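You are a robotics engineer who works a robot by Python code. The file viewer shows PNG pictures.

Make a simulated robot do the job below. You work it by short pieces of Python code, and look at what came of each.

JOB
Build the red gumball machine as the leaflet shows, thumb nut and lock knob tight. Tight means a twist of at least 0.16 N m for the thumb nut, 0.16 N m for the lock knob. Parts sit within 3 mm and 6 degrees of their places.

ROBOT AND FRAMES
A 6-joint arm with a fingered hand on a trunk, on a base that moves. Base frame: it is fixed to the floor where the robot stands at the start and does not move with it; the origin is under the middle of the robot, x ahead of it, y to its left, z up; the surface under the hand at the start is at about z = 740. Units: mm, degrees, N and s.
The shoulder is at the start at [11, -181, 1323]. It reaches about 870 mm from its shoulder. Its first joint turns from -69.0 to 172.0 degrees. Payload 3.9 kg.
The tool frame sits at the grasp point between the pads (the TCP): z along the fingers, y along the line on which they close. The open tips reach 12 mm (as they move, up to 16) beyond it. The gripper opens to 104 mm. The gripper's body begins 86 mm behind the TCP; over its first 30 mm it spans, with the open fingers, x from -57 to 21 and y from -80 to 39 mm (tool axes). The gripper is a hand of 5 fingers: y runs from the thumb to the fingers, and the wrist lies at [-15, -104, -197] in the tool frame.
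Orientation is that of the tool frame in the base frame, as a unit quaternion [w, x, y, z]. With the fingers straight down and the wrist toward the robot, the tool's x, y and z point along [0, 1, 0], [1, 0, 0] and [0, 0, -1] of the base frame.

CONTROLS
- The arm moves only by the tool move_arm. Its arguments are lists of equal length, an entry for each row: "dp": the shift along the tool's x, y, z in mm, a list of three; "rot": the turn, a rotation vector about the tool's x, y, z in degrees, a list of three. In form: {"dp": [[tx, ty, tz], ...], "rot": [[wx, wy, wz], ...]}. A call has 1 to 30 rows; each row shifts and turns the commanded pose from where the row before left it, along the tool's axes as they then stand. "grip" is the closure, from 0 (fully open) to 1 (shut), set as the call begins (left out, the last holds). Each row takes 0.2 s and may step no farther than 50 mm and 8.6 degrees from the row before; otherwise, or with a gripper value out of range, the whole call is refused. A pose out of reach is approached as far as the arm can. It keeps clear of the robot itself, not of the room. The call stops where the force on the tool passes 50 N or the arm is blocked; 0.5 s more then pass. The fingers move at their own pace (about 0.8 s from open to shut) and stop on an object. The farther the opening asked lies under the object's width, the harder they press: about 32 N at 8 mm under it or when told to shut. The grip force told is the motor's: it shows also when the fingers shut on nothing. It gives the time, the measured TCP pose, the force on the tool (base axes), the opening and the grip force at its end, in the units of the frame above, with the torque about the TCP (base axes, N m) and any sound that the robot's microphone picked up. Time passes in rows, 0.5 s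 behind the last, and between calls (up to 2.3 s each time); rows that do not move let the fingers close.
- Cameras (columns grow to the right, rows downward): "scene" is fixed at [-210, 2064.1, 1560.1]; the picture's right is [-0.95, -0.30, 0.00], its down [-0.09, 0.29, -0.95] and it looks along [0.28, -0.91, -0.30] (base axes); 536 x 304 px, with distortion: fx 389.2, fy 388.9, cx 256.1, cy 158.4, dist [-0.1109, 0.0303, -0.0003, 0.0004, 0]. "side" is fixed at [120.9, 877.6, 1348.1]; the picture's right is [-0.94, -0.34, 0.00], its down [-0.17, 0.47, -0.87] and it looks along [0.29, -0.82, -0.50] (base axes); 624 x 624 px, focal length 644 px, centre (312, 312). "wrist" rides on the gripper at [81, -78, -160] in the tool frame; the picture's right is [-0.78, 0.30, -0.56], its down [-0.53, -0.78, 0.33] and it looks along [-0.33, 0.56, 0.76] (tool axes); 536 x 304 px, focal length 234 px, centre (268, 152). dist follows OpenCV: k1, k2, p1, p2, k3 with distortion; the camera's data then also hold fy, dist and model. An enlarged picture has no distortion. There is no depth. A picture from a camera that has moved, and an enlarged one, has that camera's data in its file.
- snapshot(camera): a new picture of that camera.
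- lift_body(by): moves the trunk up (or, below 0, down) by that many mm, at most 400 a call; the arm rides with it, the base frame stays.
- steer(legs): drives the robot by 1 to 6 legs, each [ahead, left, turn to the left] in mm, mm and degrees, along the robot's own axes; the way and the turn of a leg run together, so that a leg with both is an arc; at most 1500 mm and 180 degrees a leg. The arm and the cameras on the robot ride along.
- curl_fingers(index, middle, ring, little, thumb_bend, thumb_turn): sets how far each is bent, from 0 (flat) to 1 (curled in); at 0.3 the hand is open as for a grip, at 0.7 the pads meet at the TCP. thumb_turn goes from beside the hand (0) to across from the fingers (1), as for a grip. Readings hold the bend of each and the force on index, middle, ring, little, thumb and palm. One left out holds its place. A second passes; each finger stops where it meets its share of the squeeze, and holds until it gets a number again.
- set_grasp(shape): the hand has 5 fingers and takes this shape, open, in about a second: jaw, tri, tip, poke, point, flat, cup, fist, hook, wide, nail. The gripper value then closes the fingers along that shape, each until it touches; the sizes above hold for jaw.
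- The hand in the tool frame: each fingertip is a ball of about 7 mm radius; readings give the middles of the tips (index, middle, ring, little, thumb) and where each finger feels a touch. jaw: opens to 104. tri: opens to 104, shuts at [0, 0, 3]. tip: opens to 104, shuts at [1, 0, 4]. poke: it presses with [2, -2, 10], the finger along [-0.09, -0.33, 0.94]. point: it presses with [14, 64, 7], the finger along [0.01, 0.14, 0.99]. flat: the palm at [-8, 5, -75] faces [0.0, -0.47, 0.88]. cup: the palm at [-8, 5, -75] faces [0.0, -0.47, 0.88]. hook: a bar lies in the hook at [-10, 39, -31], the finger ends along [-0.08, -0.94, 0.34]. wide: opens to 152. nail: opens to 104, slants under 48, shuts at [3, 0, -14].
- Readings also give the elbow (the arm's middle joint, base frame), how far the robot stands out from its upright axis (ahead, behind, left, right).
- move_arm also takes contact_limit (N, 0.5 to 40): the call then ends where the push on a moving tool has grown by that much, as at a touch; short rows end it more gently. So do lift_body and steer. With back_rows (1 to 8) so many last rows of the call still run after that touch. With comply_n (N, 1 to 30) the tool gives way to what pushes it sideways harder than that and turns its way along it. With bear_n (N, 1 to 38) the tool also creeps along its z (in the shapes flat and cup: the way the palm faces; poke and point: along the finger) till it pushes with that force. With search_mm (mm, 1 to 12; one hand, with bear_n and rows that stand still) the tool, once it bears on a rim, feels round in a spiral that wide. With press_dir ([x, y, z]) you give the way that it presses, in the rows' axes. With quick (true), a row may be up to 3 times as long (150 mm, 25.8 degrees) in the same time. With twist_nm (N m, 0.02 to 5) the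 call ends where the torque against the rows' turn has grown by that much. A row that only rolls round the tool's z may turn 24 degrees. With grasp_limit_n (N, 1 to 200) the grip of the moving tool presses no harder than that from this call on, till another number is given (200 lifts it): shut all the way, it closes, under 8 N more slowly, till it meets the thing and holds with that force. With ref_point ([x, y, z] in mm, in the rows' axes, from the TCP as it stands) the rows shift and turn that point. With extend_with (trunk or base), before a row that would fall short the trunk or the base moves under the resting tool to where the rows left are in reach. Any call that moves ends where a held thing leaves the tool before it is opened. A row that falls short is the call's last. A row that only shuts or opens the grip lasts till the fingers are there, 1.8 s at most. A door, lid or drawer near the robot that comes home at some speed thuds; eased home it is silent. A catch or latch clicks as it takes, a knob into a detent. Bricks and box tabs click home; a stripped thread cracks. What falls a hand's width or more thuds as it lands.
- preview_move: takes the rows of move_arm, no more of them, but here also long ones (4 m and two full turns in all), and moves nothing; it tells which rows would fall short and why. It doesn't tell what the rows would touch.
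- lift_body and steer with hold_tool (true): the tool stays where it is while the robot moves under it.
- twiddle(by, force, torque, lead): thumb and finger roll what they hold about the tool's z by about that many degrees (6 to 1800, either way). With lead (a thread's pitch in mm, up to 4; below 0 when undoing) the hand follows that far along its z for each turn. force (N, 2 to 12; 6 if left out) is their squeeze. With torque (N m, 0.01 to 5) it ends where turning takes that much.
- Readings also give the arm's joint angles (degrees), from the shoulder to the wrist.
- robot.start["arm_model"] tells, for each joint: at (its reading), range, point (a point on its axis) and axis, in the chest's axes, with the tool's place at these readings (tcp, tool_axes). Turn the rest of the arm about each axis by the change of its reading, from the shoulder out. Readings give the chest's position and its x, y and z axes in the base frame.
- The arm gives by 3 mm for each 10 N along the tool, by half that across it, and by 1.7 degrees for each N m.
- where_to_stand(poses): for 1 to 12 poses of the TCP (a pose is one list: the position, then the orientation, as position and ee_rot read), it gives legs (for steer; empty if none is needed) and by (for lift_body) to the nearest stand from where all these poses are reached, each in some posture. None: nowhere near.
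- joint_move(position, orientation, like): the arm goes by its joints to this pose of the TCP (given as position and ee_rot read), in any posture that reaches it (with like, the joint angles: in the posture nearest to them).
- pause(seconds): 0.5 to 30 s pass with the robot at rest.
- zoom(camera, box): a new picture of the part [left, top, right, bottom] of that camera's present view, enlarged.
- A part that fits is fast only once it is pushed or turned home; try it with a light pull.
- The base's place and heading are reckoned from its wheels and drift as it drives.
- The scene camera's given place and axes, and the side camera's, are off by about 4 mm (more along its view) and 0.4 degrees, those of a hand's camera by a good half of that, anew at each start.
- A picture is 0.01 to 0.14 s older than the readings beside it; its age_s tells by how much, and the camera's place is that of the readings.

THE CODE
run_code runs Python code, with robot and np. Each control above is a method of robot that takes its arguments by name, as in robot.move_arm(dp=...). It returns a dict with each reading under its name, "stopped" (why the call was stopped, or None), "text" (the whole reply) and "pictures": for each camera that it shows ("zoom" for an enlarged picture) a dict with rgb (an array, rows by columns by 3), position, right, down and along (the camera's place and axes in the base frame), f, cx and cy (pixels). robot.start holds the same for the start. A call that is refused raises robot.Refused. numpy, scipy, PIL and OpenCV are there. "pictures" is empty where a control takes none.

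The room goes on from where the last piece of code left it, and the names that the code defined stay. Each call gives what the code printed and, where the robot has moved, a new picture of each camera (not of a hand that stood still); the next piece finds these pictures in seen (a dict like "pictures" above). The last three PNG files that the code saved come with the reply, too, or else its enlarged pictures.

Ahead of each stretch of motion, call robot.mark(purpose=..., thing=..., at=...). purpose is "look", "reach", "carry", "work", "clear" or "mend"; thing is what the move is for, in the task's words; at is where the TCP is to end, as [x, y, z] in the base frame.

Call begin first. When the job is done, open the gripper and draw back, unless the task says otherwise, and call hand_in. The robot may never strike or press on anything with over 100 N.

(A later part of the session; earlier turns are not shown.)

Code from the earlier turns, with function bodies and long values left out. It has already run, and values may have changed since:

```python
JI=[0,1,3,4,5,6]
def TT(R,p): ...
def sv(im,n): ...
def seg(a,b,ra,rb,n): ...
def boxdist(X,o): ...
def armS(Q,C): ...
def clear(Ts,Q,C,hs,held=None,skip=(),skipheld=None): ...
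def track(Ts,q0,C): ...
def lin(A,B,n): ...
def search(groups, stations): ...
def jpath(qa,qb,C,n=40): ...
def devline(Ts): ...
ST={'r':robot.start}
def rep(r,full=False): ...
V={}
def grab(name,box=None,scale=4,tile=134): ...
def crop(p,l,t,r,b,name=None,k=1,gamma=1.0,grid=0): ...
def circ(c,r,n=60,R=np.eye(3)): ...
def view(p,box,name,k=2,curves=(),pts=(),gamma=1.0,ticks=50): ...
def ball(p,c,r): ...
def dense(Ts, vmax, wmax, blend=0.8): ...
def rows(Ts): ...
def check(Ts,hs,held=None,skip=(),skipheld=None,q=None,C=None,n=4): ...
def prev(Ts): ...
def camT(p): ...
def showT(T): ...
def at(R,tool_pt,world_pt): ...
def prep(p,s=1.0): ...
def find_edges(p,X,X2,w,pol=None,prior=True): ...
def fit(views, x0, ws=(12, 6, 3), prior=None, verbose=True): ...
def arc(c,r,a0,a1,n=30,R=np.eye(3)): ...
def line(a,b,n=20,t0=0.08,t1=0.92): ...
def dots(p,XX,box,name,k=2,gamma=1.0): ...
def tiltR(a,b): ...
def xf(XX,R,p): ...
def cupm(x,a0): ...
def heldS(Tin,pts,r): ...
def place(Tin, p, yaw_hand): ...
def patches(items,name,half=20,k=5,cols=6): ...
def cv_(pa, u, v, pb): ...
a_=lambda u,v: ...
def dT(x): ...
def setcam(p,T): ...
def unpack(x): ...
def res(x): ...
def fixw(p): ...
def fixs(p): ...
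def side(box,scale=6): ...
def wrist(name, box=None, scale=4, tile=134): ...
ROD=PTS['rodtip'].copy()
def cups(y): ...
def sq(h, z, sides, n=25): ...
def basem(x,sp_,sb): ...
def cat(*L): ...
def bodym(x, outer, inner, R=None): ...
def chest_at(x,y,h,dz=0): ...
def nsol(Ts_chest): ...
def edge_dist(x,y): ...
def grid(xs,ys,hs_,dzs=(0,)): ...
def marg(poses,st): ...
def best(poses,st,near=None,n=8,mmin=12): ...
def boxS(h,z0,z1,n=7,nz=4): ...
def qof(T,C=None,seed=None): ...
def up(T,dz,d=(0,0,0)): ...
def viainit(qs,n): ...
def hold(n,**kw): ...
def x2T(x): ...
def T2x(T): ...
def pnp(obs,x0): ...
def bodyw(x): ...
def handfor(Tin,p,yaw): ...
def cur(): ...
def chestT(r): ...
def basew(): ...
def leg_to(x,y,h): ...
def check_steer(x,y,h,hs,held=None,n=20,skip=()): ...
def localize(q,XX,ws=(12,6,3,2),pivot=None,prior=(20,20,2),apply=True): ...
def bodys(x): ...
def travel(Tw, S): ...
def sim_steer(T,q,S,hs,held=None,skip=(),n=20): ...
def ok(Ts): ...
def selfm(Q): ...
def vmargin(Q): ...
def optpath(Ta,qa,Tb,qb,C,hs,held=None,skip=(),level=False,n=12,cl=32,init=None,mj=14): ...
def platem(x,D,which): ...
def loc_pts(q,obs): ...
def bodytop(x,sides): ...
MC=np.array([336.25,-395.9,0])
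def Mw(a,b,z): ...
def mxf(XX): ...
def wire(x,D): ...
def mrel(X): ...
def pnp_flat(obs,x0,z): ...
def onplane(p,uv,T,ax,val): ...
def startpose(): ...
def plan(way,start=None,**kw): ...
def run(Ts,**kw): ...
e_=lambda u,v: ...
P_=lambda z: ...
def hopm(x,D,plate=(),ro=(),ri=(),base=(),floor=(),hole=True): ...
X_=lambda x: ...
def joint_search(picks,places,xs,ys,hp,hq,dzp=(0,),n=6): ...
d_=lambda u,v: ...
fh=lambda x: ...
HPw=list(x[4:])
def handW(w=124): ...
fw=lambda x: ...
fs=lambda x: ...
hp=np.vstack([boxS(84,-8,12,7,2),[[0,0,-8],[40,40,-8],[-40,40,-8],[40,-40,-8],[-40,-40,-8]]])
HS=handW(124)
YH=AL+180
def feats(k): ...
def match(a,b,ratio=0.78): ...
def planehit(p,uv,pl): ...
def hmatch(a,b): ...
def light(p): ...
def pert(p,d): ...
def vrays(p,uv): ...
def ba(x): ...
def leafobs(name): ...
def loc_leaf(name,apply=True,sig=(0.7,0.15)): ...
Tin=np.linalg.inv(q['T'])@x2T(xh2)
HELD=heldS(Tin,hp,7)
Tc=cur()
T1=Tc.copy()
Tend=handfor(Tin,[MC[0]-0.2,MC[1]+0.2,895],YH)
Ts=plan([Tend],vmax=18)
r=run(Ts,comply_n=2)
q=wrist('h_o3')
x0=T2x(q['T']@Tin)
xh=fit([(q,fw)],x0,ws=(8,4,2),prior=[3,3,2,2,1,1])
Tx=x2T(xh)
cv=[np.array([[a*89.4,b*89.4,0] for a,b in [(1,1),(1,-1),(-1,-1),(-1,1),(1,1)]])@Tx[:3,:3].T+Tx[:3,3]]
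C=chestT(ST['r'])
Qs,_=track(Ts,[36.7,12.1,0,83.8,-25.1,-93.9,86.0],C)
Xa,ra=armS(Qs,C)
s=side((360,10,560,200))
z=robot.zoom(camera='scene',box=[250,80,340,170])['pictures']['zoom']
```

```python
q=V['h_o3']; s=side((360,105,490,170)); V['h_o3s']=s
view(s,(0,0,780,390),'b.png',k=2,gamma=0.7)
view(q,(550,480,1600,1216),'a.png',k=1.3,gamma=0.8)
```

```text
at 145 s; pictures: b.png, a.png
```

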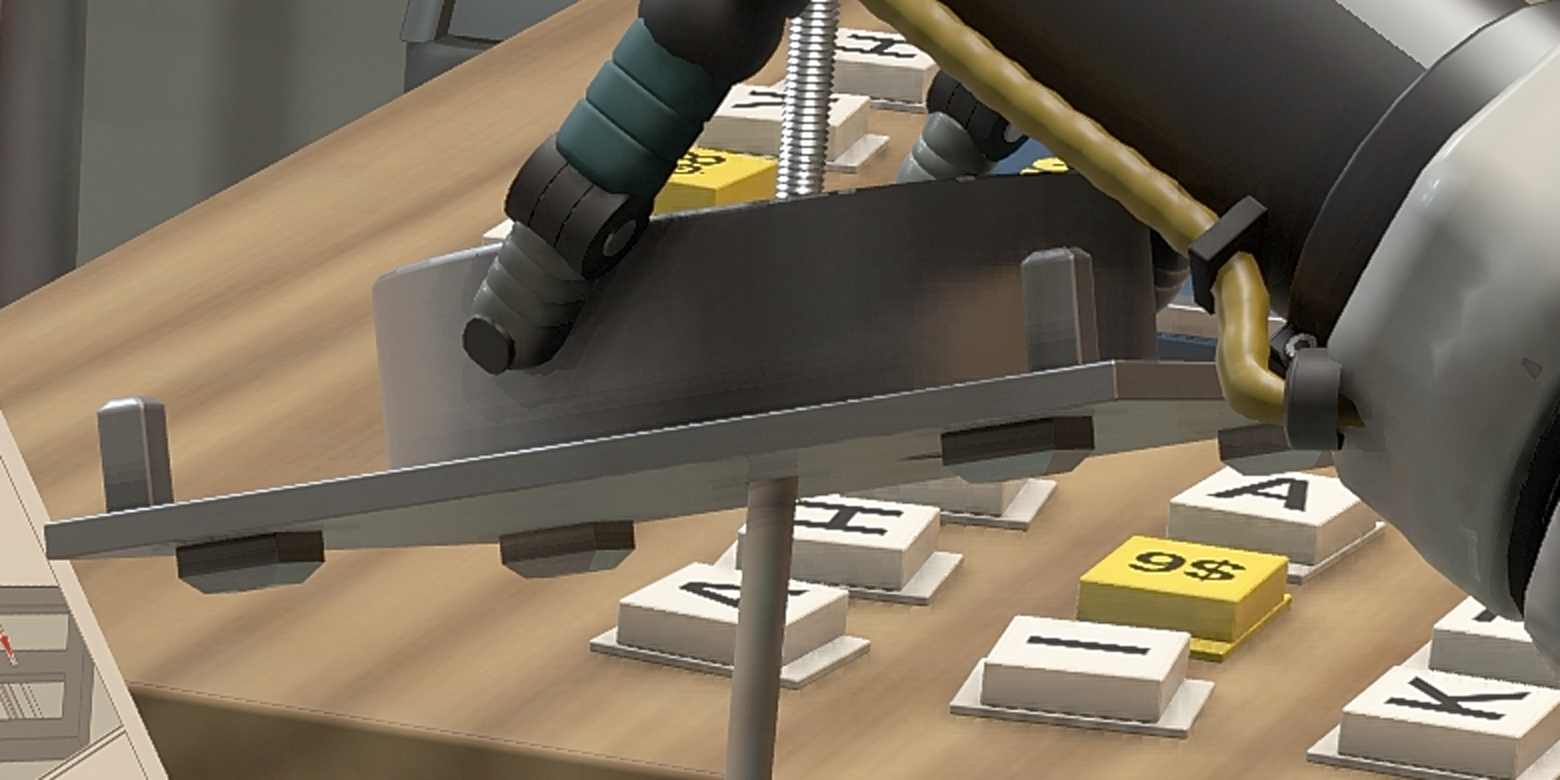

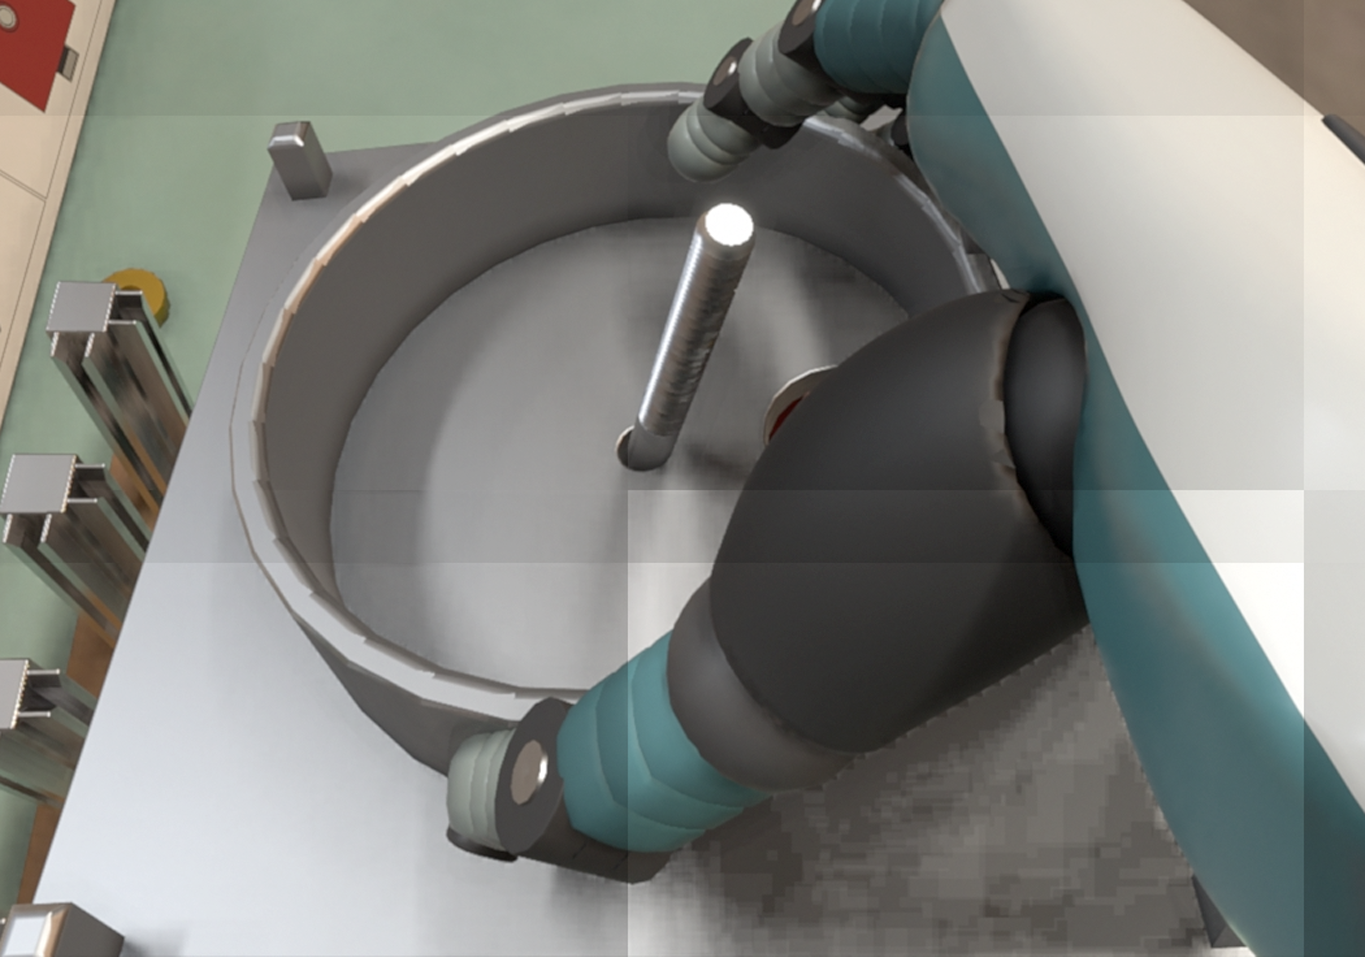

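```python
obs=[(s,[-89.4,-89.4,0],(23,261.5)),(s,[89.4,-89.4,0],(556.5,180.5)),(q,[0,0,0],(550+641/1.3,480+447/1.3)),(q,[-89.4,89.4,0],(550+279/1.3,480+157/1.3))]
x1=pnp(obs,[337,-396,1013,172,10,12])
fw2=lambda x: hopm(x,HPw,plate=[('F',(-60,75)),('L',(-72,-55))],ro=[(85,225)],ri=[],base=[],floor=[(70,200)],hole=False)
fs2=lambda x: hopm(x,HPw,plate=[('R',(-85,85))],hole=False)
x1w=fit([(q,fw2)],x1,ws=(12,6,3),prior=[3,3,3,3,3,3])
x2=fit([(q,fw2),(s,fs2)],x1w,ws=(6,3),prior=[3,3,3,3,3,3])
view(q,(550,480,1600,1216),'a.png',k=1.3,gamma=0.8,pts=list(fw2(x2)[0])+[x2[:3]],curves=[np.array([ROD,ROD-[0,0,75]])])
T=cur();print([ (np.linalg.inv(x2T(x2))@T@np.r_[t,1])[:3].round(1).tolist() for t in ST['r']['touch'] if t], [ (np.linalg.inv(x2T(x2))@T@np.r_[t,1])[:3].round(1).tolist() for t in ST['r']['fingertips']])
print([ (np.linalg.inv(Tin)@np.r_[t,1])[:3].round(1).tolist() for t in [[6.1, 65.9, -10.3], [-10.1, 65.9, -0.7], [-26.6, 60.5, -0.6], [0.0, -57.2, -11.3]]])
```

```text
pnp [337.07, -396.57, 1003.58, 169.75, 15.25, 12.94] 2.3
fit [337.05, -395.2, 1004.05, 169.72, 14.88, 12.17] sd [0.09, 0.25, 0.59, 0.08, 0.1, 0.08] n 117 med 0.27 inl 0.87
fit [337.15, -395.47, 1003.66, 169.66, 14.86, 12.31] sd [0.05, 0.14, 0.16, 0.09, 0.06, 0.08] n 146 med 0.39 inl 0.90
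[[36.0, 51.2, 29.5], [44.5, 43.8, 18.8], [-14.3, -57.3, 21.2]] [[16.4, 39.0, 37.3], [39.5, 53.9, 29.5], [49.1, 48.1, 19.4], [68.2, 35.0, 21.7], [-15.5, -62.6, 21.7]]
[[21.2, 59.1, 32.6], [31.1, 55.3, 17.0], [43.2, 45.0, 10.0], [-16.6, -58.2, 31.1]]
at 145 s; pictures: a.png
```

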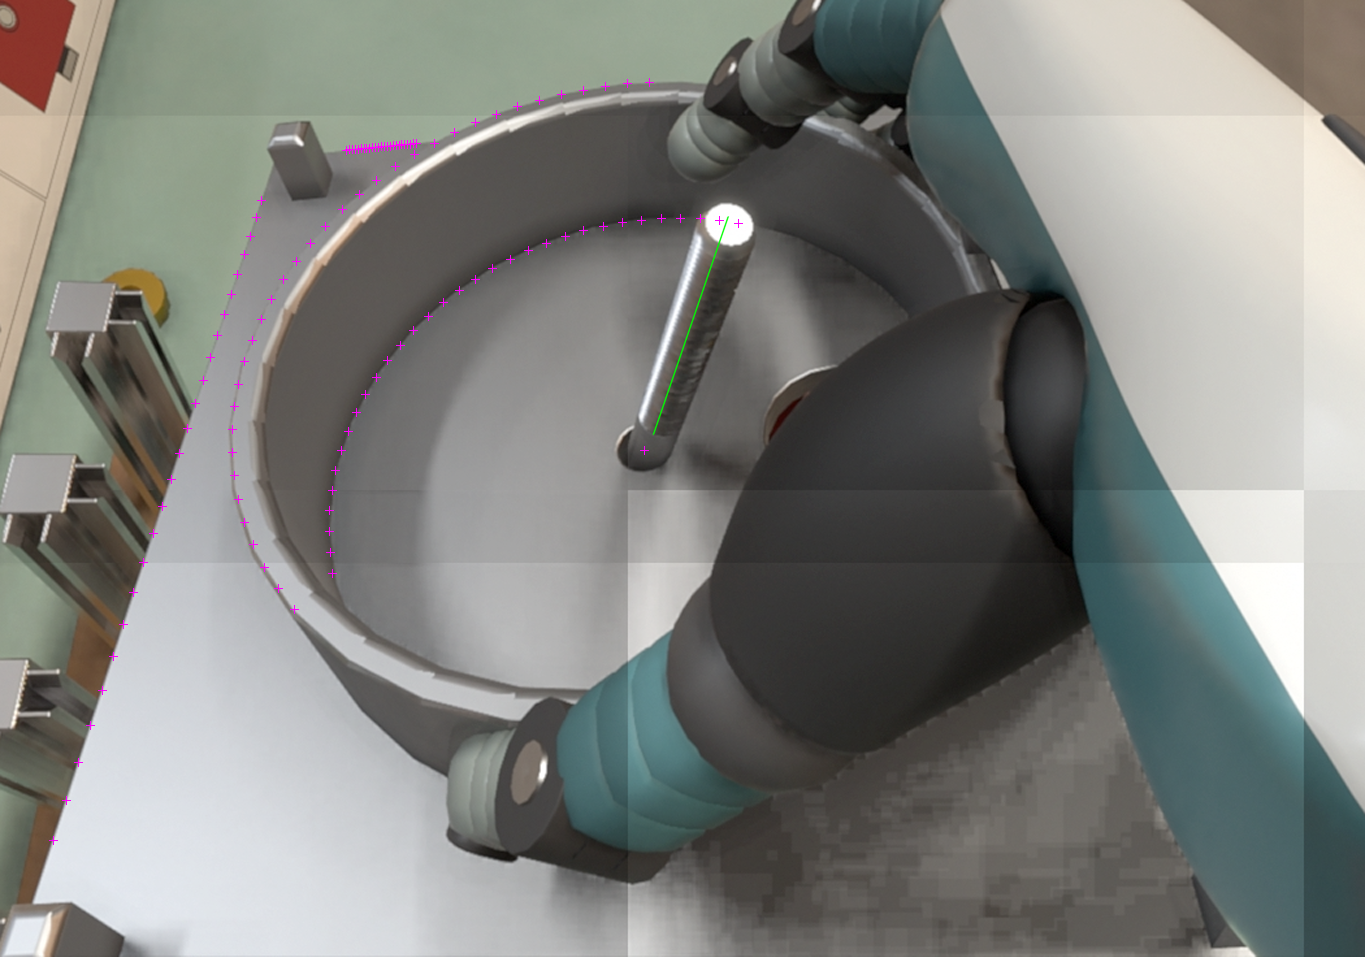

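```python
Tin=np.linalg.inv(q['T'])@x2T(x2); HELD=heldS(Tin,hp,7)
Hx=cur()@Tin; pc=(Hx@np.r_[0,0,-3,1])[:3]; print(pc)
Tl=handfor(Tin,pc+[0.2,0.4,3],YH)
Tseat=handfor(Tin,[pc[0],pc[1],879.6],YH)
print(Tl.round(2), np.degrees(np.arccos(-Tl[2,2])))
n=7;Ts=[cur()]
Hl=Tl@Tin
for Hi in lin(Hx@TT(np.eye(3),[0,0,-3]),Hl@TT(np.eye(3),[0,0,-3]),n): Ts.append(Hi@TT(np.eye(3),[0,0,3])@np.linalg.inv(Tin))
Tall=Ts+lin(Tl,Tseat,8)
Q=check(Tall,handW(124),HELD,skipheld=('rod','wallF','wallB','wallL','wallR','coinfront'));print(ok(Tall));print(Q[[0,7,-1]][:,JI].round(),selfm(Q).min())
```

```text
[ 336.5 -394.7 1000.8]
[[   0.7   -0.5    0.6  332.9]
 [  -0.2   -0.9   -0.4 -384.7]
 [   0.7    0.1   -0.7 1032.4]
 [   0.     0.     0.     1. ]] 45.73239390084037
rows 15 ikerr 0.0 margin 32 maxstep 3 min|q6| 47 qend [ 15.  10.  67. -49. -47. 127.] [(20.8, 'h:wallF', 15), (20.9, 'h:coinfront', 15), (21.3, 'h:wallL', 15), (22.2, 'h:rod', 0)]
True
[[ 31.  12.  80. -26. -83.  92.]
 [ 17.  12.  89. -35. -64. 106.]
 [ 15.  10.  67. -49. -47. 127.]] 20.09614689049954
at 145 s; pictures: scene, wrist, side
```

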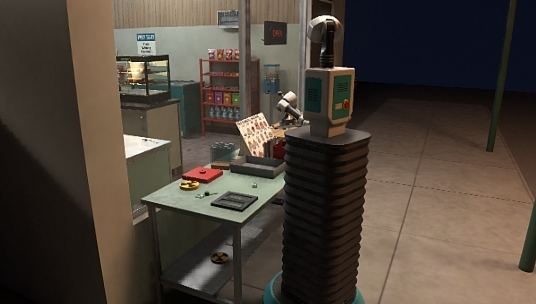

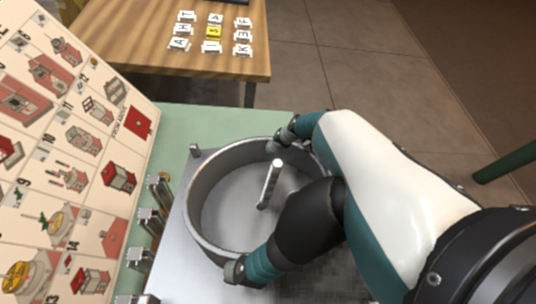

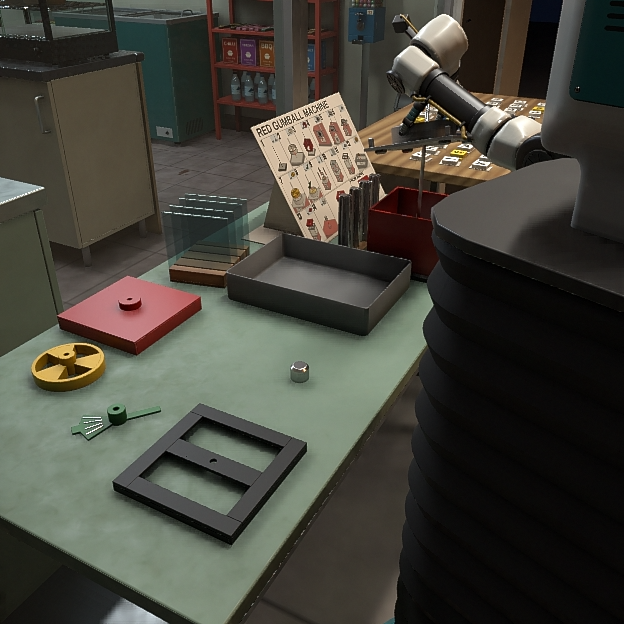

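```python
robot.mark(purpose='mend',thing='hopper deck',at=[float(v) for v in Tl[:3,3]])
r=run(Ts,contact_limit=10)
print(r['finger forces'],r['touch'])
q=wrist('h_o4');x0=T2x(q['T']@Tin);print(x0.round(2).tolist())
xh=fit([(q,fw2)],x0,ws=(16,8,4,2),prior=[3,3,3,3,4,4])
view(q,(400,380,1600,1216),'a.png',k=1,gamma=0.8,pts=list(fw2(xh)[0])+[xh[:3]],curves=[np.array([ROD,ROD-[0,0,75]])])
s=side((360,105,490,200)); V['h_o4s']=s;Tx=x2T(xh)
cv=[np.array([[a*89.4,b*89.4,0] for a,b in [(1,1),(1,-1),(-1,-1),(-1,1),(1,1)]])@Tx[:3,:3].T+Tx[:3,3]]
view(s,(0,0,780,570),'b.png',k=1.5,gamma=0.7,curves=cv)
```

```text
t147.2 stop: None pos [331.2, -386.9, 1035.0] F [4.3, 9.7, -0.9] M [0.36, -0.12, 0.06] w 97.1 ff 32.2 q [16.9, 11.5, 0.0, 89.0, -34.8, -64.5, 106.2] base [27.0, 252.8, -28.6]
  err [-0.4 -0.5  1.9] [0.53, -0.42, 0.34]
[0.0, 17.6, 7.9, 0.0, 38.4, 0.1] [None, [-12.2, 68.1, 1.2], [-26.9, 62.5, -3.1], None, [1.0, -49.4, -9.2]]
[336.6, -394.55, 1005.71, 172.38, 0.53, -0.42]
fit [329.43, -381.44, 1016.51, 173.97, 1.17, -3.4] sd [0.23, 0.43, 0.52, 0.17, 0.12, 0.13] n 81 med 0.39 inl 0.83
at 147 s; pictures: scene, wrist, side, a.png, b.png
```

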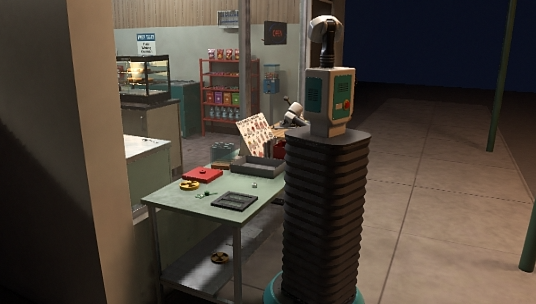

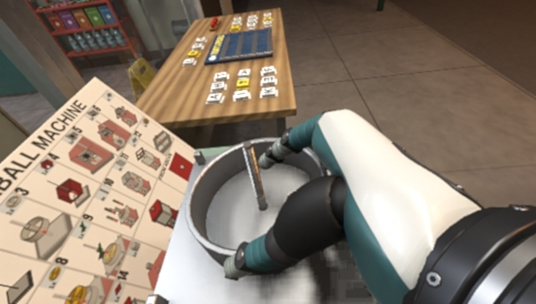

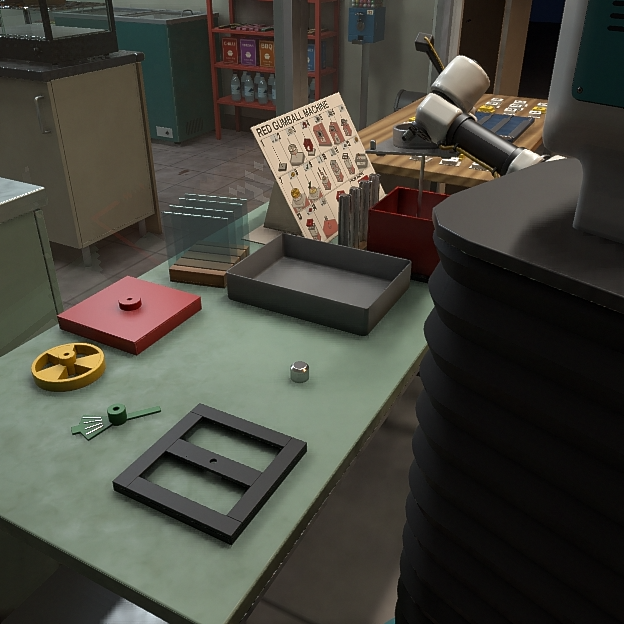

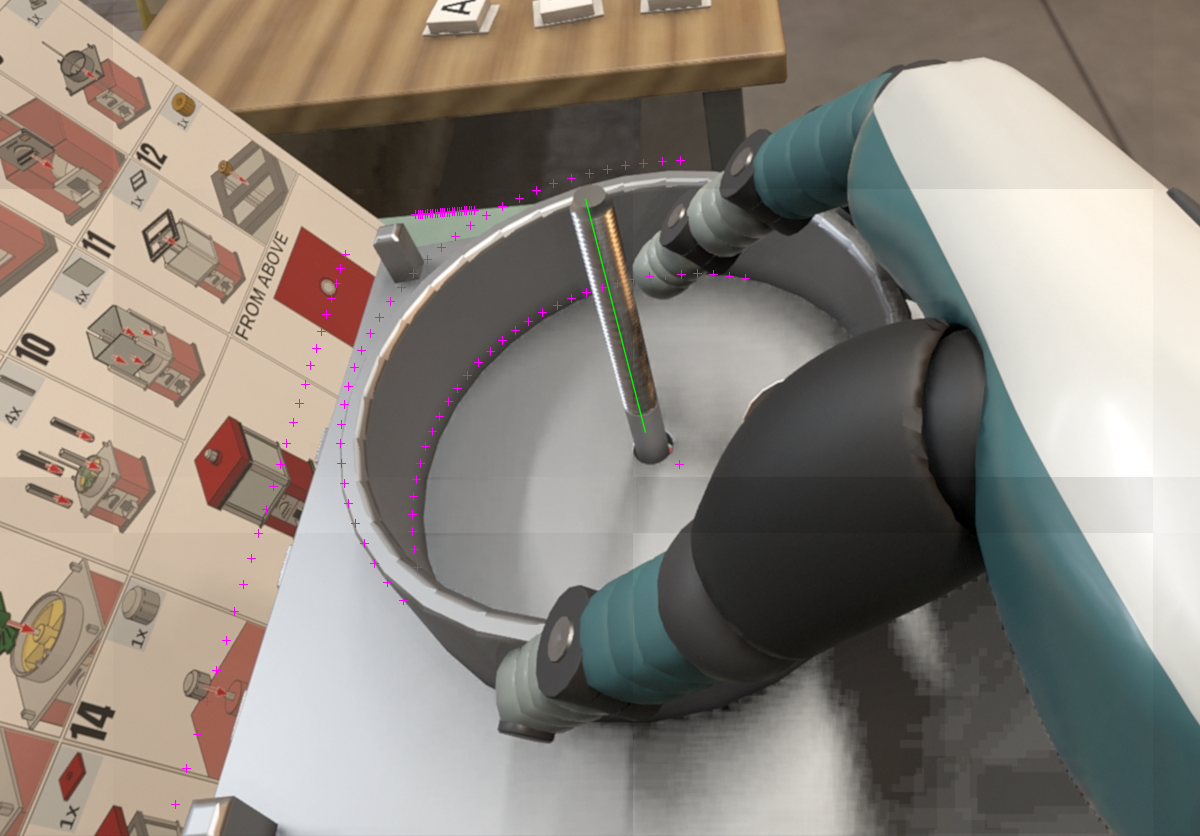

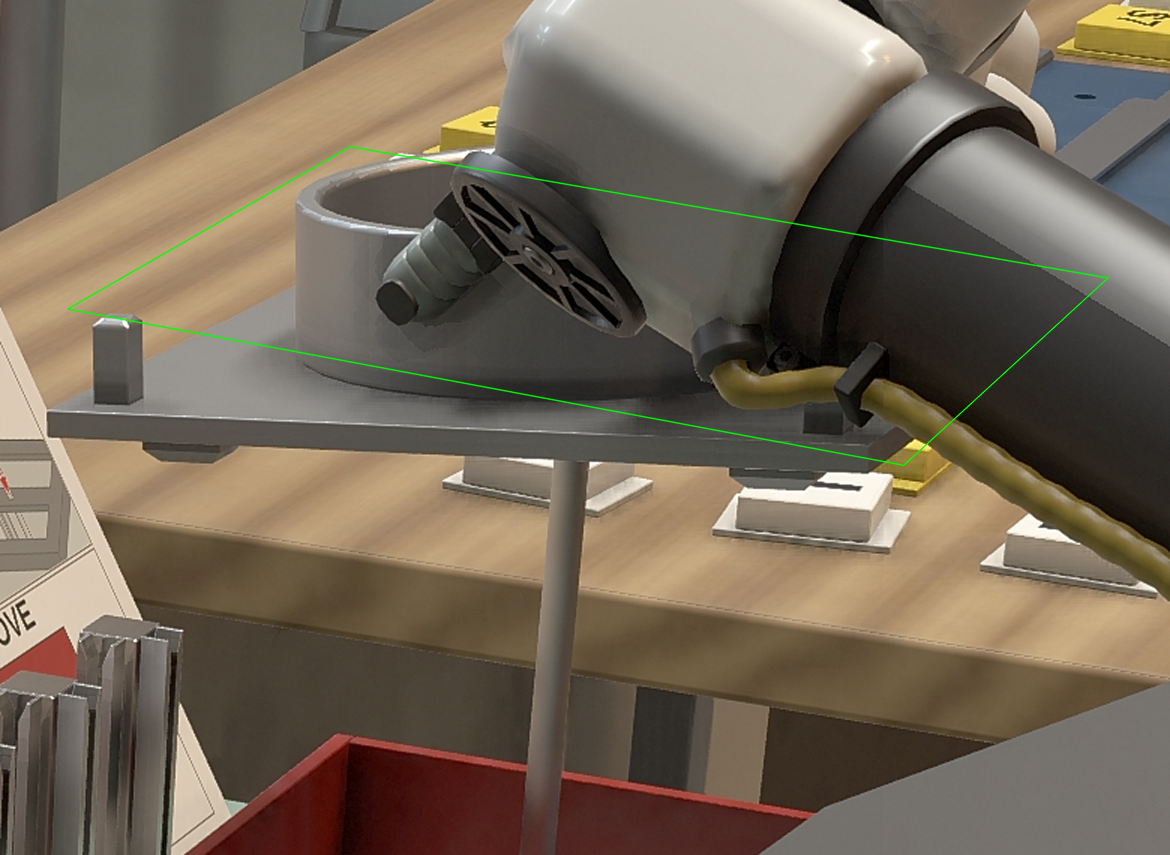

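```python
obs=[(s,[-89.4,-89.4,0],(48/1.5,411/1.5)),(s,[89.4,-89.4,0],(866/1.5,446/1.5)),(q,[0,0,0],(400+653,380+448))]
x1=pnp(obs+[(q,[-89.4,89.4,0],(400+388,380+252))],[337,-396,1003,172,3,3])
x1w=fit([(q,fw2)],x1,ws=(8,5,3),prior=[3,3,3,3,3,3])
x2=fit([(q,fw2),(s,fs2)],x1w,ws=(6,3),prior=[3,3,3,3,3,3])
view(q,(400,380,1600,1216),'a.png',k=1,gamma=0.8,pts=list(fw2(x2)[0])+[x2[:3]],curves=[np.array([ROD,ROD-[0,0,75]])])
T=cur();print([ (np.linalg.inv(x2T(x2))@T@np.r_[t,1])[:3].round(1).tolist() for t in ST['r']['touch'] if t], [ (np.linalg.inv(x2T(x2))@T@np.r_[t,1])[:3].round(1).tolist() for t in ST['r']['fingertips']])
print(ST['r']['text'])
```

```text
pnp [335.31, -397.1, 1000.63, 172.16, 3.41, 4.83] 0.1
fit [334.78, -396.12, 1001.73, 172.98, 3.15, 4.38] sd [0.16, 0.3, 0.35, 0.07, 0.08, 0.07] n 118 med 0.26 inl 0.90
fit [335.01, -396.53, 1001.25, 173.01, 2.99, 4.58] sd [0.09, 0.18, 0.14, 0.08, 0.05, 0.07] n 143 med 0.27 inl 0.89
[[37.1, 49.8, 31.0], [47.4, 41.3, 21.7], [-4.7, -61.2, 32.2]] [[10.3, 22.2, 37.2], [40.2, 53.1, 30.1], [49.6, 45.4, 21.2], [65.8, 28.2, 18.4], [-15.6, -62.5, 24.1]]
time_s: 147.2
position: [331.2, -386.9, 1035.0]
ee_rot: [0.146, 0.9, -0.195, 0.361]
force: [4.3, 9.7, -0.9]
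moment: [0.36, -0.12, 0.06]
width: 97.1
finger_force: 32.2
shape: wide
bend: [0.47, 0.23, 0.25, 0.32, 0.3, 0.97]
finger forces: [0.0, 17.6, 7.9, 0.0, 38.4, 0.1]
fingertips: [[5.9, 33.9, 6.4], [-14.4, 72.1, 0.8], [-28.1, 67.0, -2.9], [-42.6, 56.3, -18.4], [1.5, -55.4, 3.0]]
touch: [-, [-12.2, 68.1, 1.2], [-26.9, 62.5, -3.1], -, [1.0, -49.4, -9.2]]
joint angles: [16.9, 11.5, 0.0, 89.0, -34.8, -64.5, 106.2]
elbow: [23.3, -29.6, 1048.5]
joints allow a turn about the tool's z of: [90.0, -70.0]
trunk travel left (down, up): [-454.0, 3.0]
robot x, y, heading: [27.0, 252.8, -28.6]
stands out: [594.0, 305.0, 284.0, 499.0]
chest position: [0.2, 267.2, 1352.6]
chest axes: [[0.8777, -0.4792, -0.0004], [0.4792, 0.8777, 0.0002], [0.0003, -0.0004, 1.0]]
stops so far: 1, the hardest at 56 N
at 147 s; pictures: a.png
```

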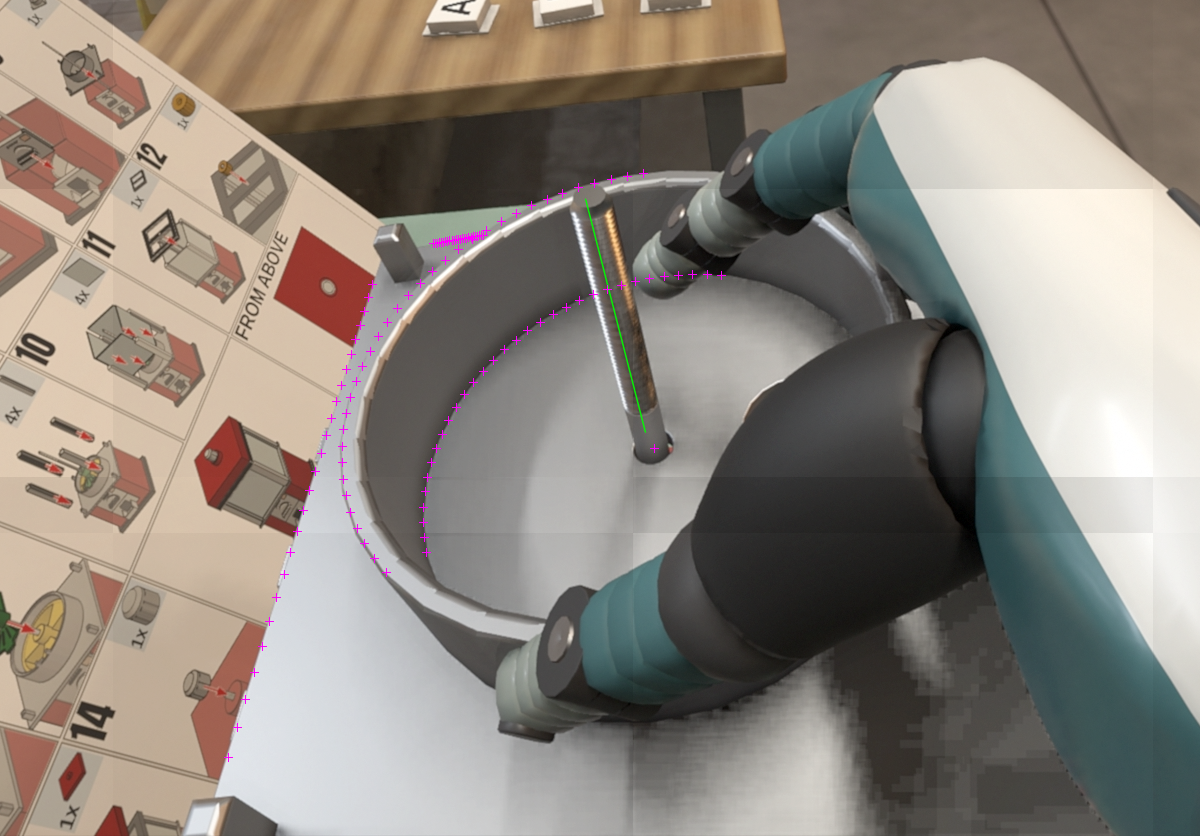

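```python
Tin=np.linalg.inv(q['T'])@x2T(x2)
Tc=cur();sh=np.array([-0.8,3.2,0])
Ts=[startpose()]
for i in range(1,16):
    T=Tc.copy();T[:3,3]+=sh*min(1,i/3)+[0,0,-(4.8*i-4)];Ts.append(T)
robot.mark(purpose='carry',thing='hopper deck',at=[float(v) for v in up(Tc,-121)[:3,3]])
r=run(Ts,contact_limit=12)
print(r['finger forces'],r['touch'],r['fingertips'])
q=wrist('h_o5');x0=T2x(q['T']@Tin);print(x0.round(2).tolist())
view(q,(400,380,1600,1216),'a.png',k=1,gamma=0.8,pts=list(fw2(x0)[0])+[x0[:3]],curves=[np.array([ROD,ROD-[0,0,75]])])
s=side((350,140,480,260)); V['h_o5s']=s
view(s,(0,0,780,720),'b.png',k=1.5,gamma=0.7)
```

```text
t150.7 stop: None pos [328.0, -385.0, 967.7] F [3.2, 4.4, -3.0] M [0.18, -0.15, 0.06] w 97.2 ff 32.1 q [13.8, 10.6, 0.0, 79.5, -40.7, -54.9, 115.8] base [27.0, 252.7, -28.6]
  err [-2.  -1.4  1.1] [-0.3, 0.08, -0.09]
[0.0, 15.0, 11.6, 0.1, 34.6, 0.1] [None, [-13.7, 67.7, 1.3], [-27.9, 62.2, -1.6], None, [2.3, -47.9, -11.0]] [[5.9, 33.9, 6.4], [-14.2, 72.0, 0.9], [-29.0, 66.3, -1.3], [-43.1, 53.4, -17.2], [2.1, -55.3, 2.9]]
[332.14, -394.93, 934.38, 172.91, 2.7, 4.65]
at 151 s; pictures: scene, wrist, side, a.png, b.png
```

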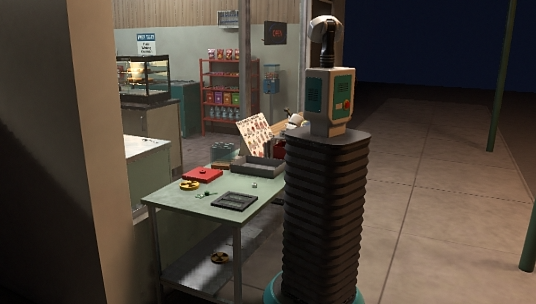

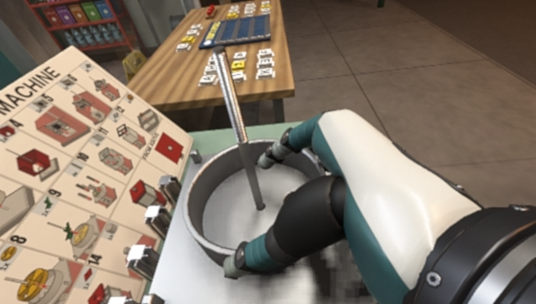

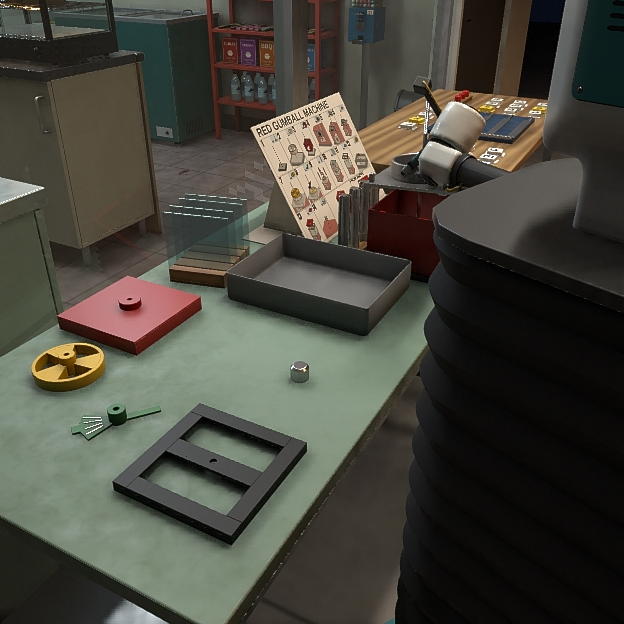

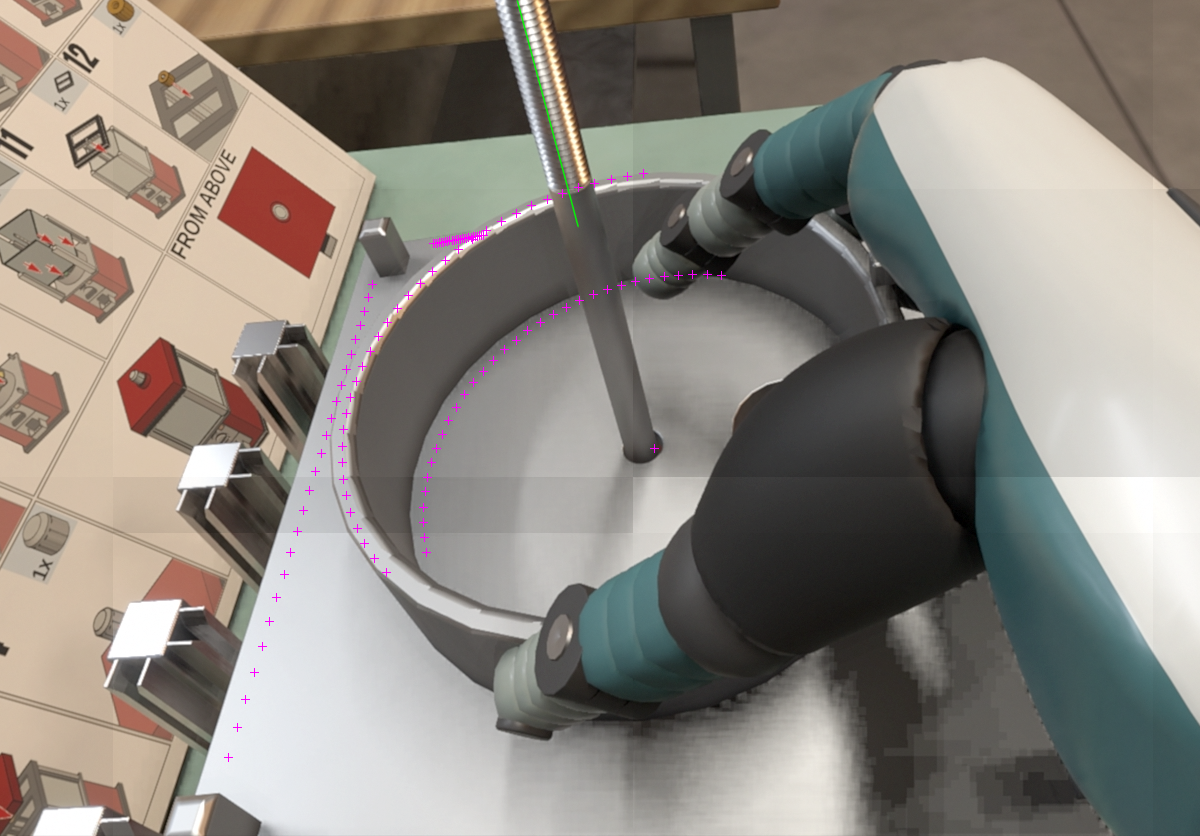

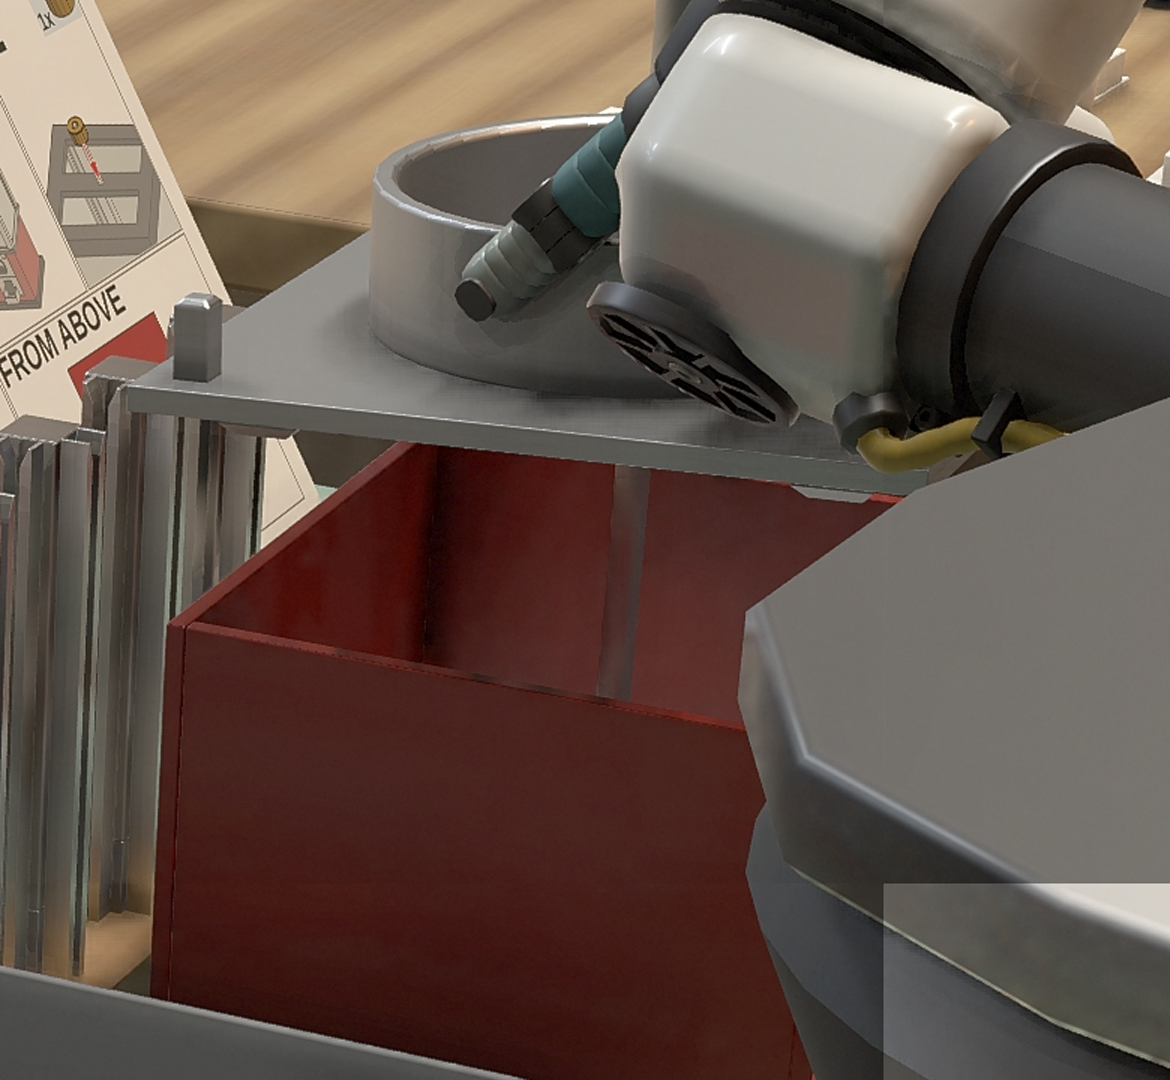

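```python
obs=[(s,[-89.4,-89.4,0],(131/1.5,386/1.5)),(s,[89.4,-89.4,0],(930/1.5,472/1.5)),(q,[0,0,0],(400+642,380+446)),(q,[-89.4,89.4,0],(400+369,380+248))]
x1=pnp(obs,[335,-396,934,172,0,0])
x1w=fit([(q,fw2)],x1,ws=(8,5,3),prior=[3,3,3,3,3,3])
fs3=lambda x: hopm(x,HPw,plate=[('R',(-85,60))],hole=False)
x2=fit([(q,fw2),(s,fs3)],x1w,ws=(6,3),prior=[3,3,3,3,3,3])
view(q,(400,380,1600,1216),'a.png',k=1,gamma=0.8,pts=list(fw2(x2)[0])+[x2[:3]],curves=[np.array([ROD,ROD-[0,0,75]])])
T=cur();print([ (np.linalg.inv(x2T(x2))@T@np.r_[t,1])[:3].round(1).tolist() for t in ST['r']['touch'] if t])
loc_leaf('h_o5',apply=False)
view(s,(0,0,780,720),'b.png',k=1.5,gamma=0.7,curves=[np.array([Mw(a*79.6,b*79.6,873.6) for a,b in [(1,1),(1,-1),(-1,-1),(-1,1),(1,1)]])])
```

```text
pnp [335.05, -396.93, 933.35, 173.24, 2.88, 2.39] 0.4
fit [334.55, -395.41, 934.43, 173.26, 2.38, 2.16] sd [0.17, 0.32, 0.35, 0.07, 0.07, 0.07] n 120 med 0.28 inl 0.96
fit [334.65, -395.59, 934.34, 173.25, 2.37, 2.27] sd [0.08, 0.18, 0.13, 0.06, 0.04, 0.06] n 144 med 0.26 inl 0.93
[[39.5, 48.7, 31.2], [48.9, 40.7, 21.8], [-3.1, -60.6, 34.3]]
leaf n 2672 x [0.76, -0.03, -0.52, 0.01, 0.18, -0.04] med 0.26
at 151 s; pictures: a.png, b.png
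```

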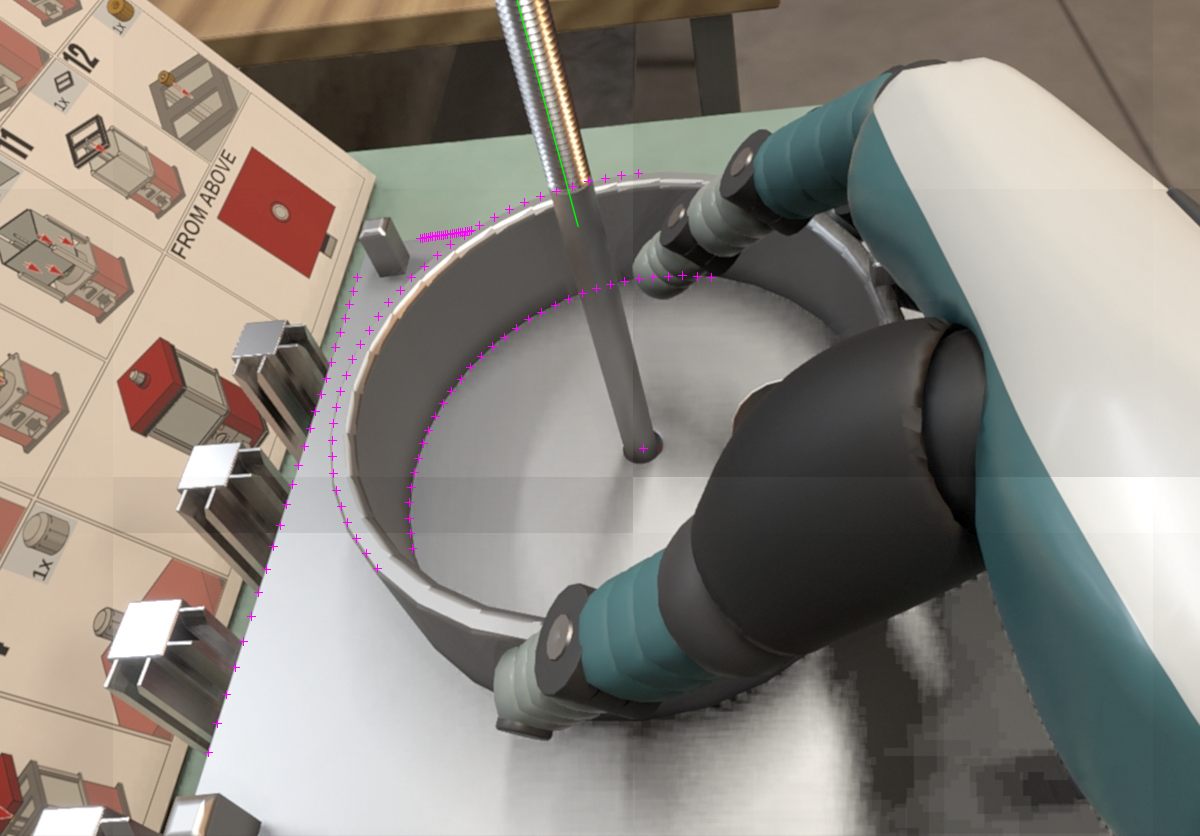

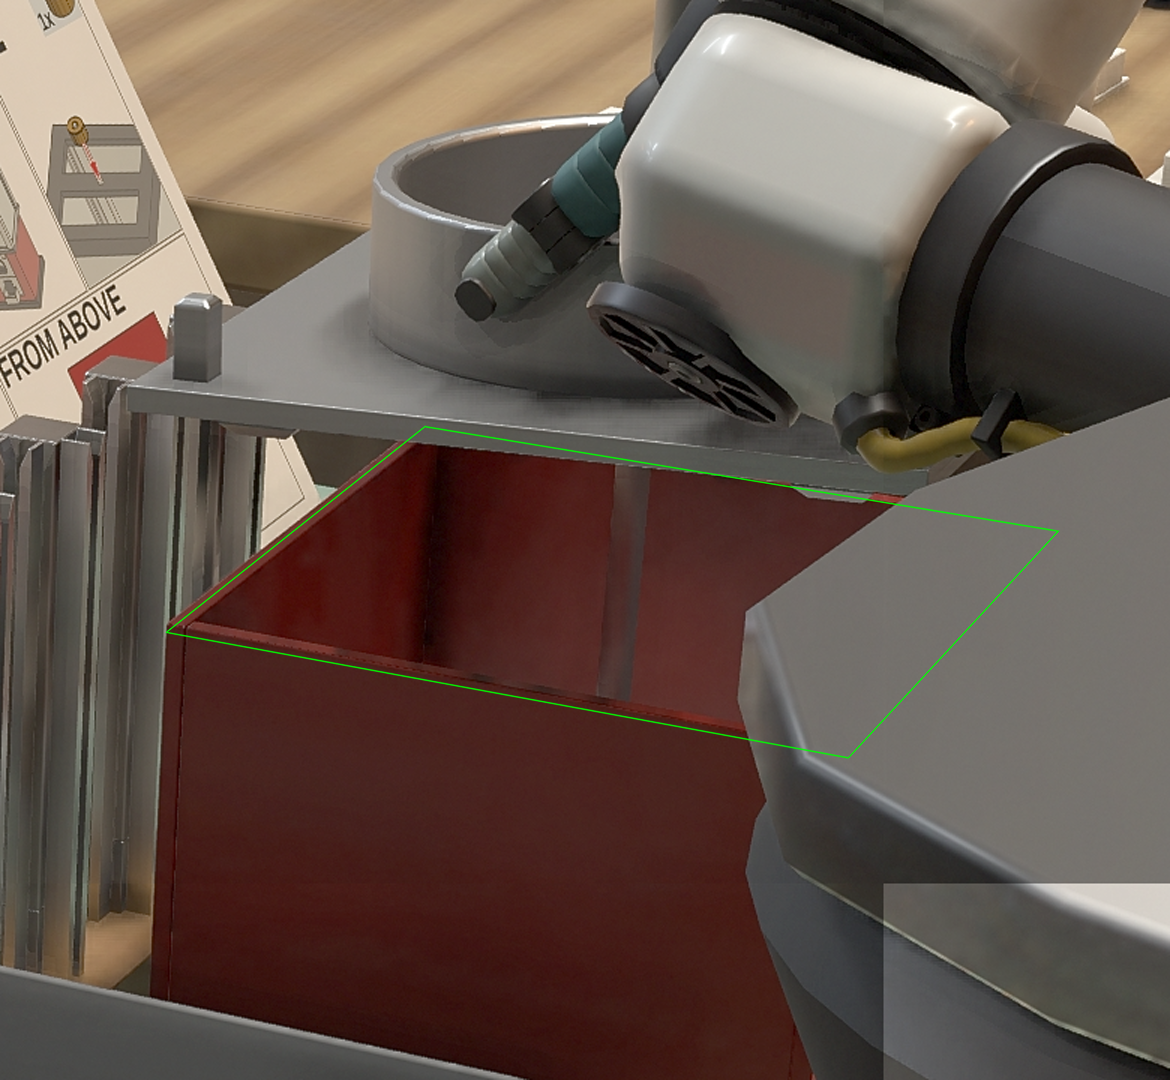

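```python
Tin=np.linalg.inv(q['T'])@x2T(x2);Hx=cur()@Tin;pc=Hx[:3,3]
Ta=handfor(Tin,[pc[0]+0.7,pc[1]+0.5,pc[2]-24],YH);Tb=handfor(Tin,[pc[0]+0.7,pc[1]+0.5,876.5],YH)
Ts=[startpose()]+lin(cur(),Ta,5)+lin(Ta,Tb,9)
check(Ts,handW(124),None)
r=run(Ts,contact_limit=11)
print(r['finger forces'],r['touch'],r['fingertips'])
q=wrist('h_o6');x0=T2x(q['T']@Tin);print(x0.round(2).tolist())
x2=fit([(q,fw2)],x0,ws=(16,8,5,3),prior=[3,3,3,3,3,3])
view(q,(400,380,1600,1216),'a.png',k=1,gamma=0.8,pts=list(fw2(x2)[0])+[x2[:3]],curves=[np.array([ROD,ROD-[0,0,75]])])
s=side((350,160,460,260)); V['h_o6s']=s
view(s,(0,0,660,600),'b.png',k=1.7,gamma=0.7)
```

```text
rows 14 ikerr 0.0 margin 33 maxstep 2 min|q6| 45 qend [ 13.  10.  66. -54. -45. 134.] [(19.1, 'h:coinfront', 14), (19.4, 'h:wallF', 14), (20.9, 'h:wallL', 14), (33.8, 'h:rod', 0)]
t152.6 stop: stopped in row 7: the force on the tool changed by as much as was asked; the commanded pose now lies on the row's line, as far along as the tool got pos [329.4, -372.6, 948.3] F [6.2, 20.7, 1.3] M [0.16, -0.05, 0.1] w 57.2 ff 32.6 q [11.8, 9.4, 0.0, 76.1, -47.7, -50.2, 125.0] base [27.1, 252.9, -28.6]
  err [ 1.4  9.8 39.1] [0.33, -0.53, 0.5]
[3.4, 0.0, 0.4, 2.6, 25.1, 0.1] [[8.2, 22.6, 8.8], None, None, [-42.4, 52.0, -13.2], [2.2, -32.8, 4.8]] [[4.9, 23.8, 5.7], [-10.9, 32.0, 2.7], [-26.5, 56.5, 1.2], [-45.2, 52.4, -16.9], [3.2, -34.7, 5.6]]
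[337.3, -385.24, 915.6, 172.5, 0.35, -0.46]
fit [332.76, -379.94, 921.52, 176.78, 5.11, -2.93] sd [0.3, 0.5, 0.55, 0.11, 0.12, 0.13] n 65 med 0.94 inl 0.69
at 153 s; pictures: scene, wrist, side, a.png, b.png
```

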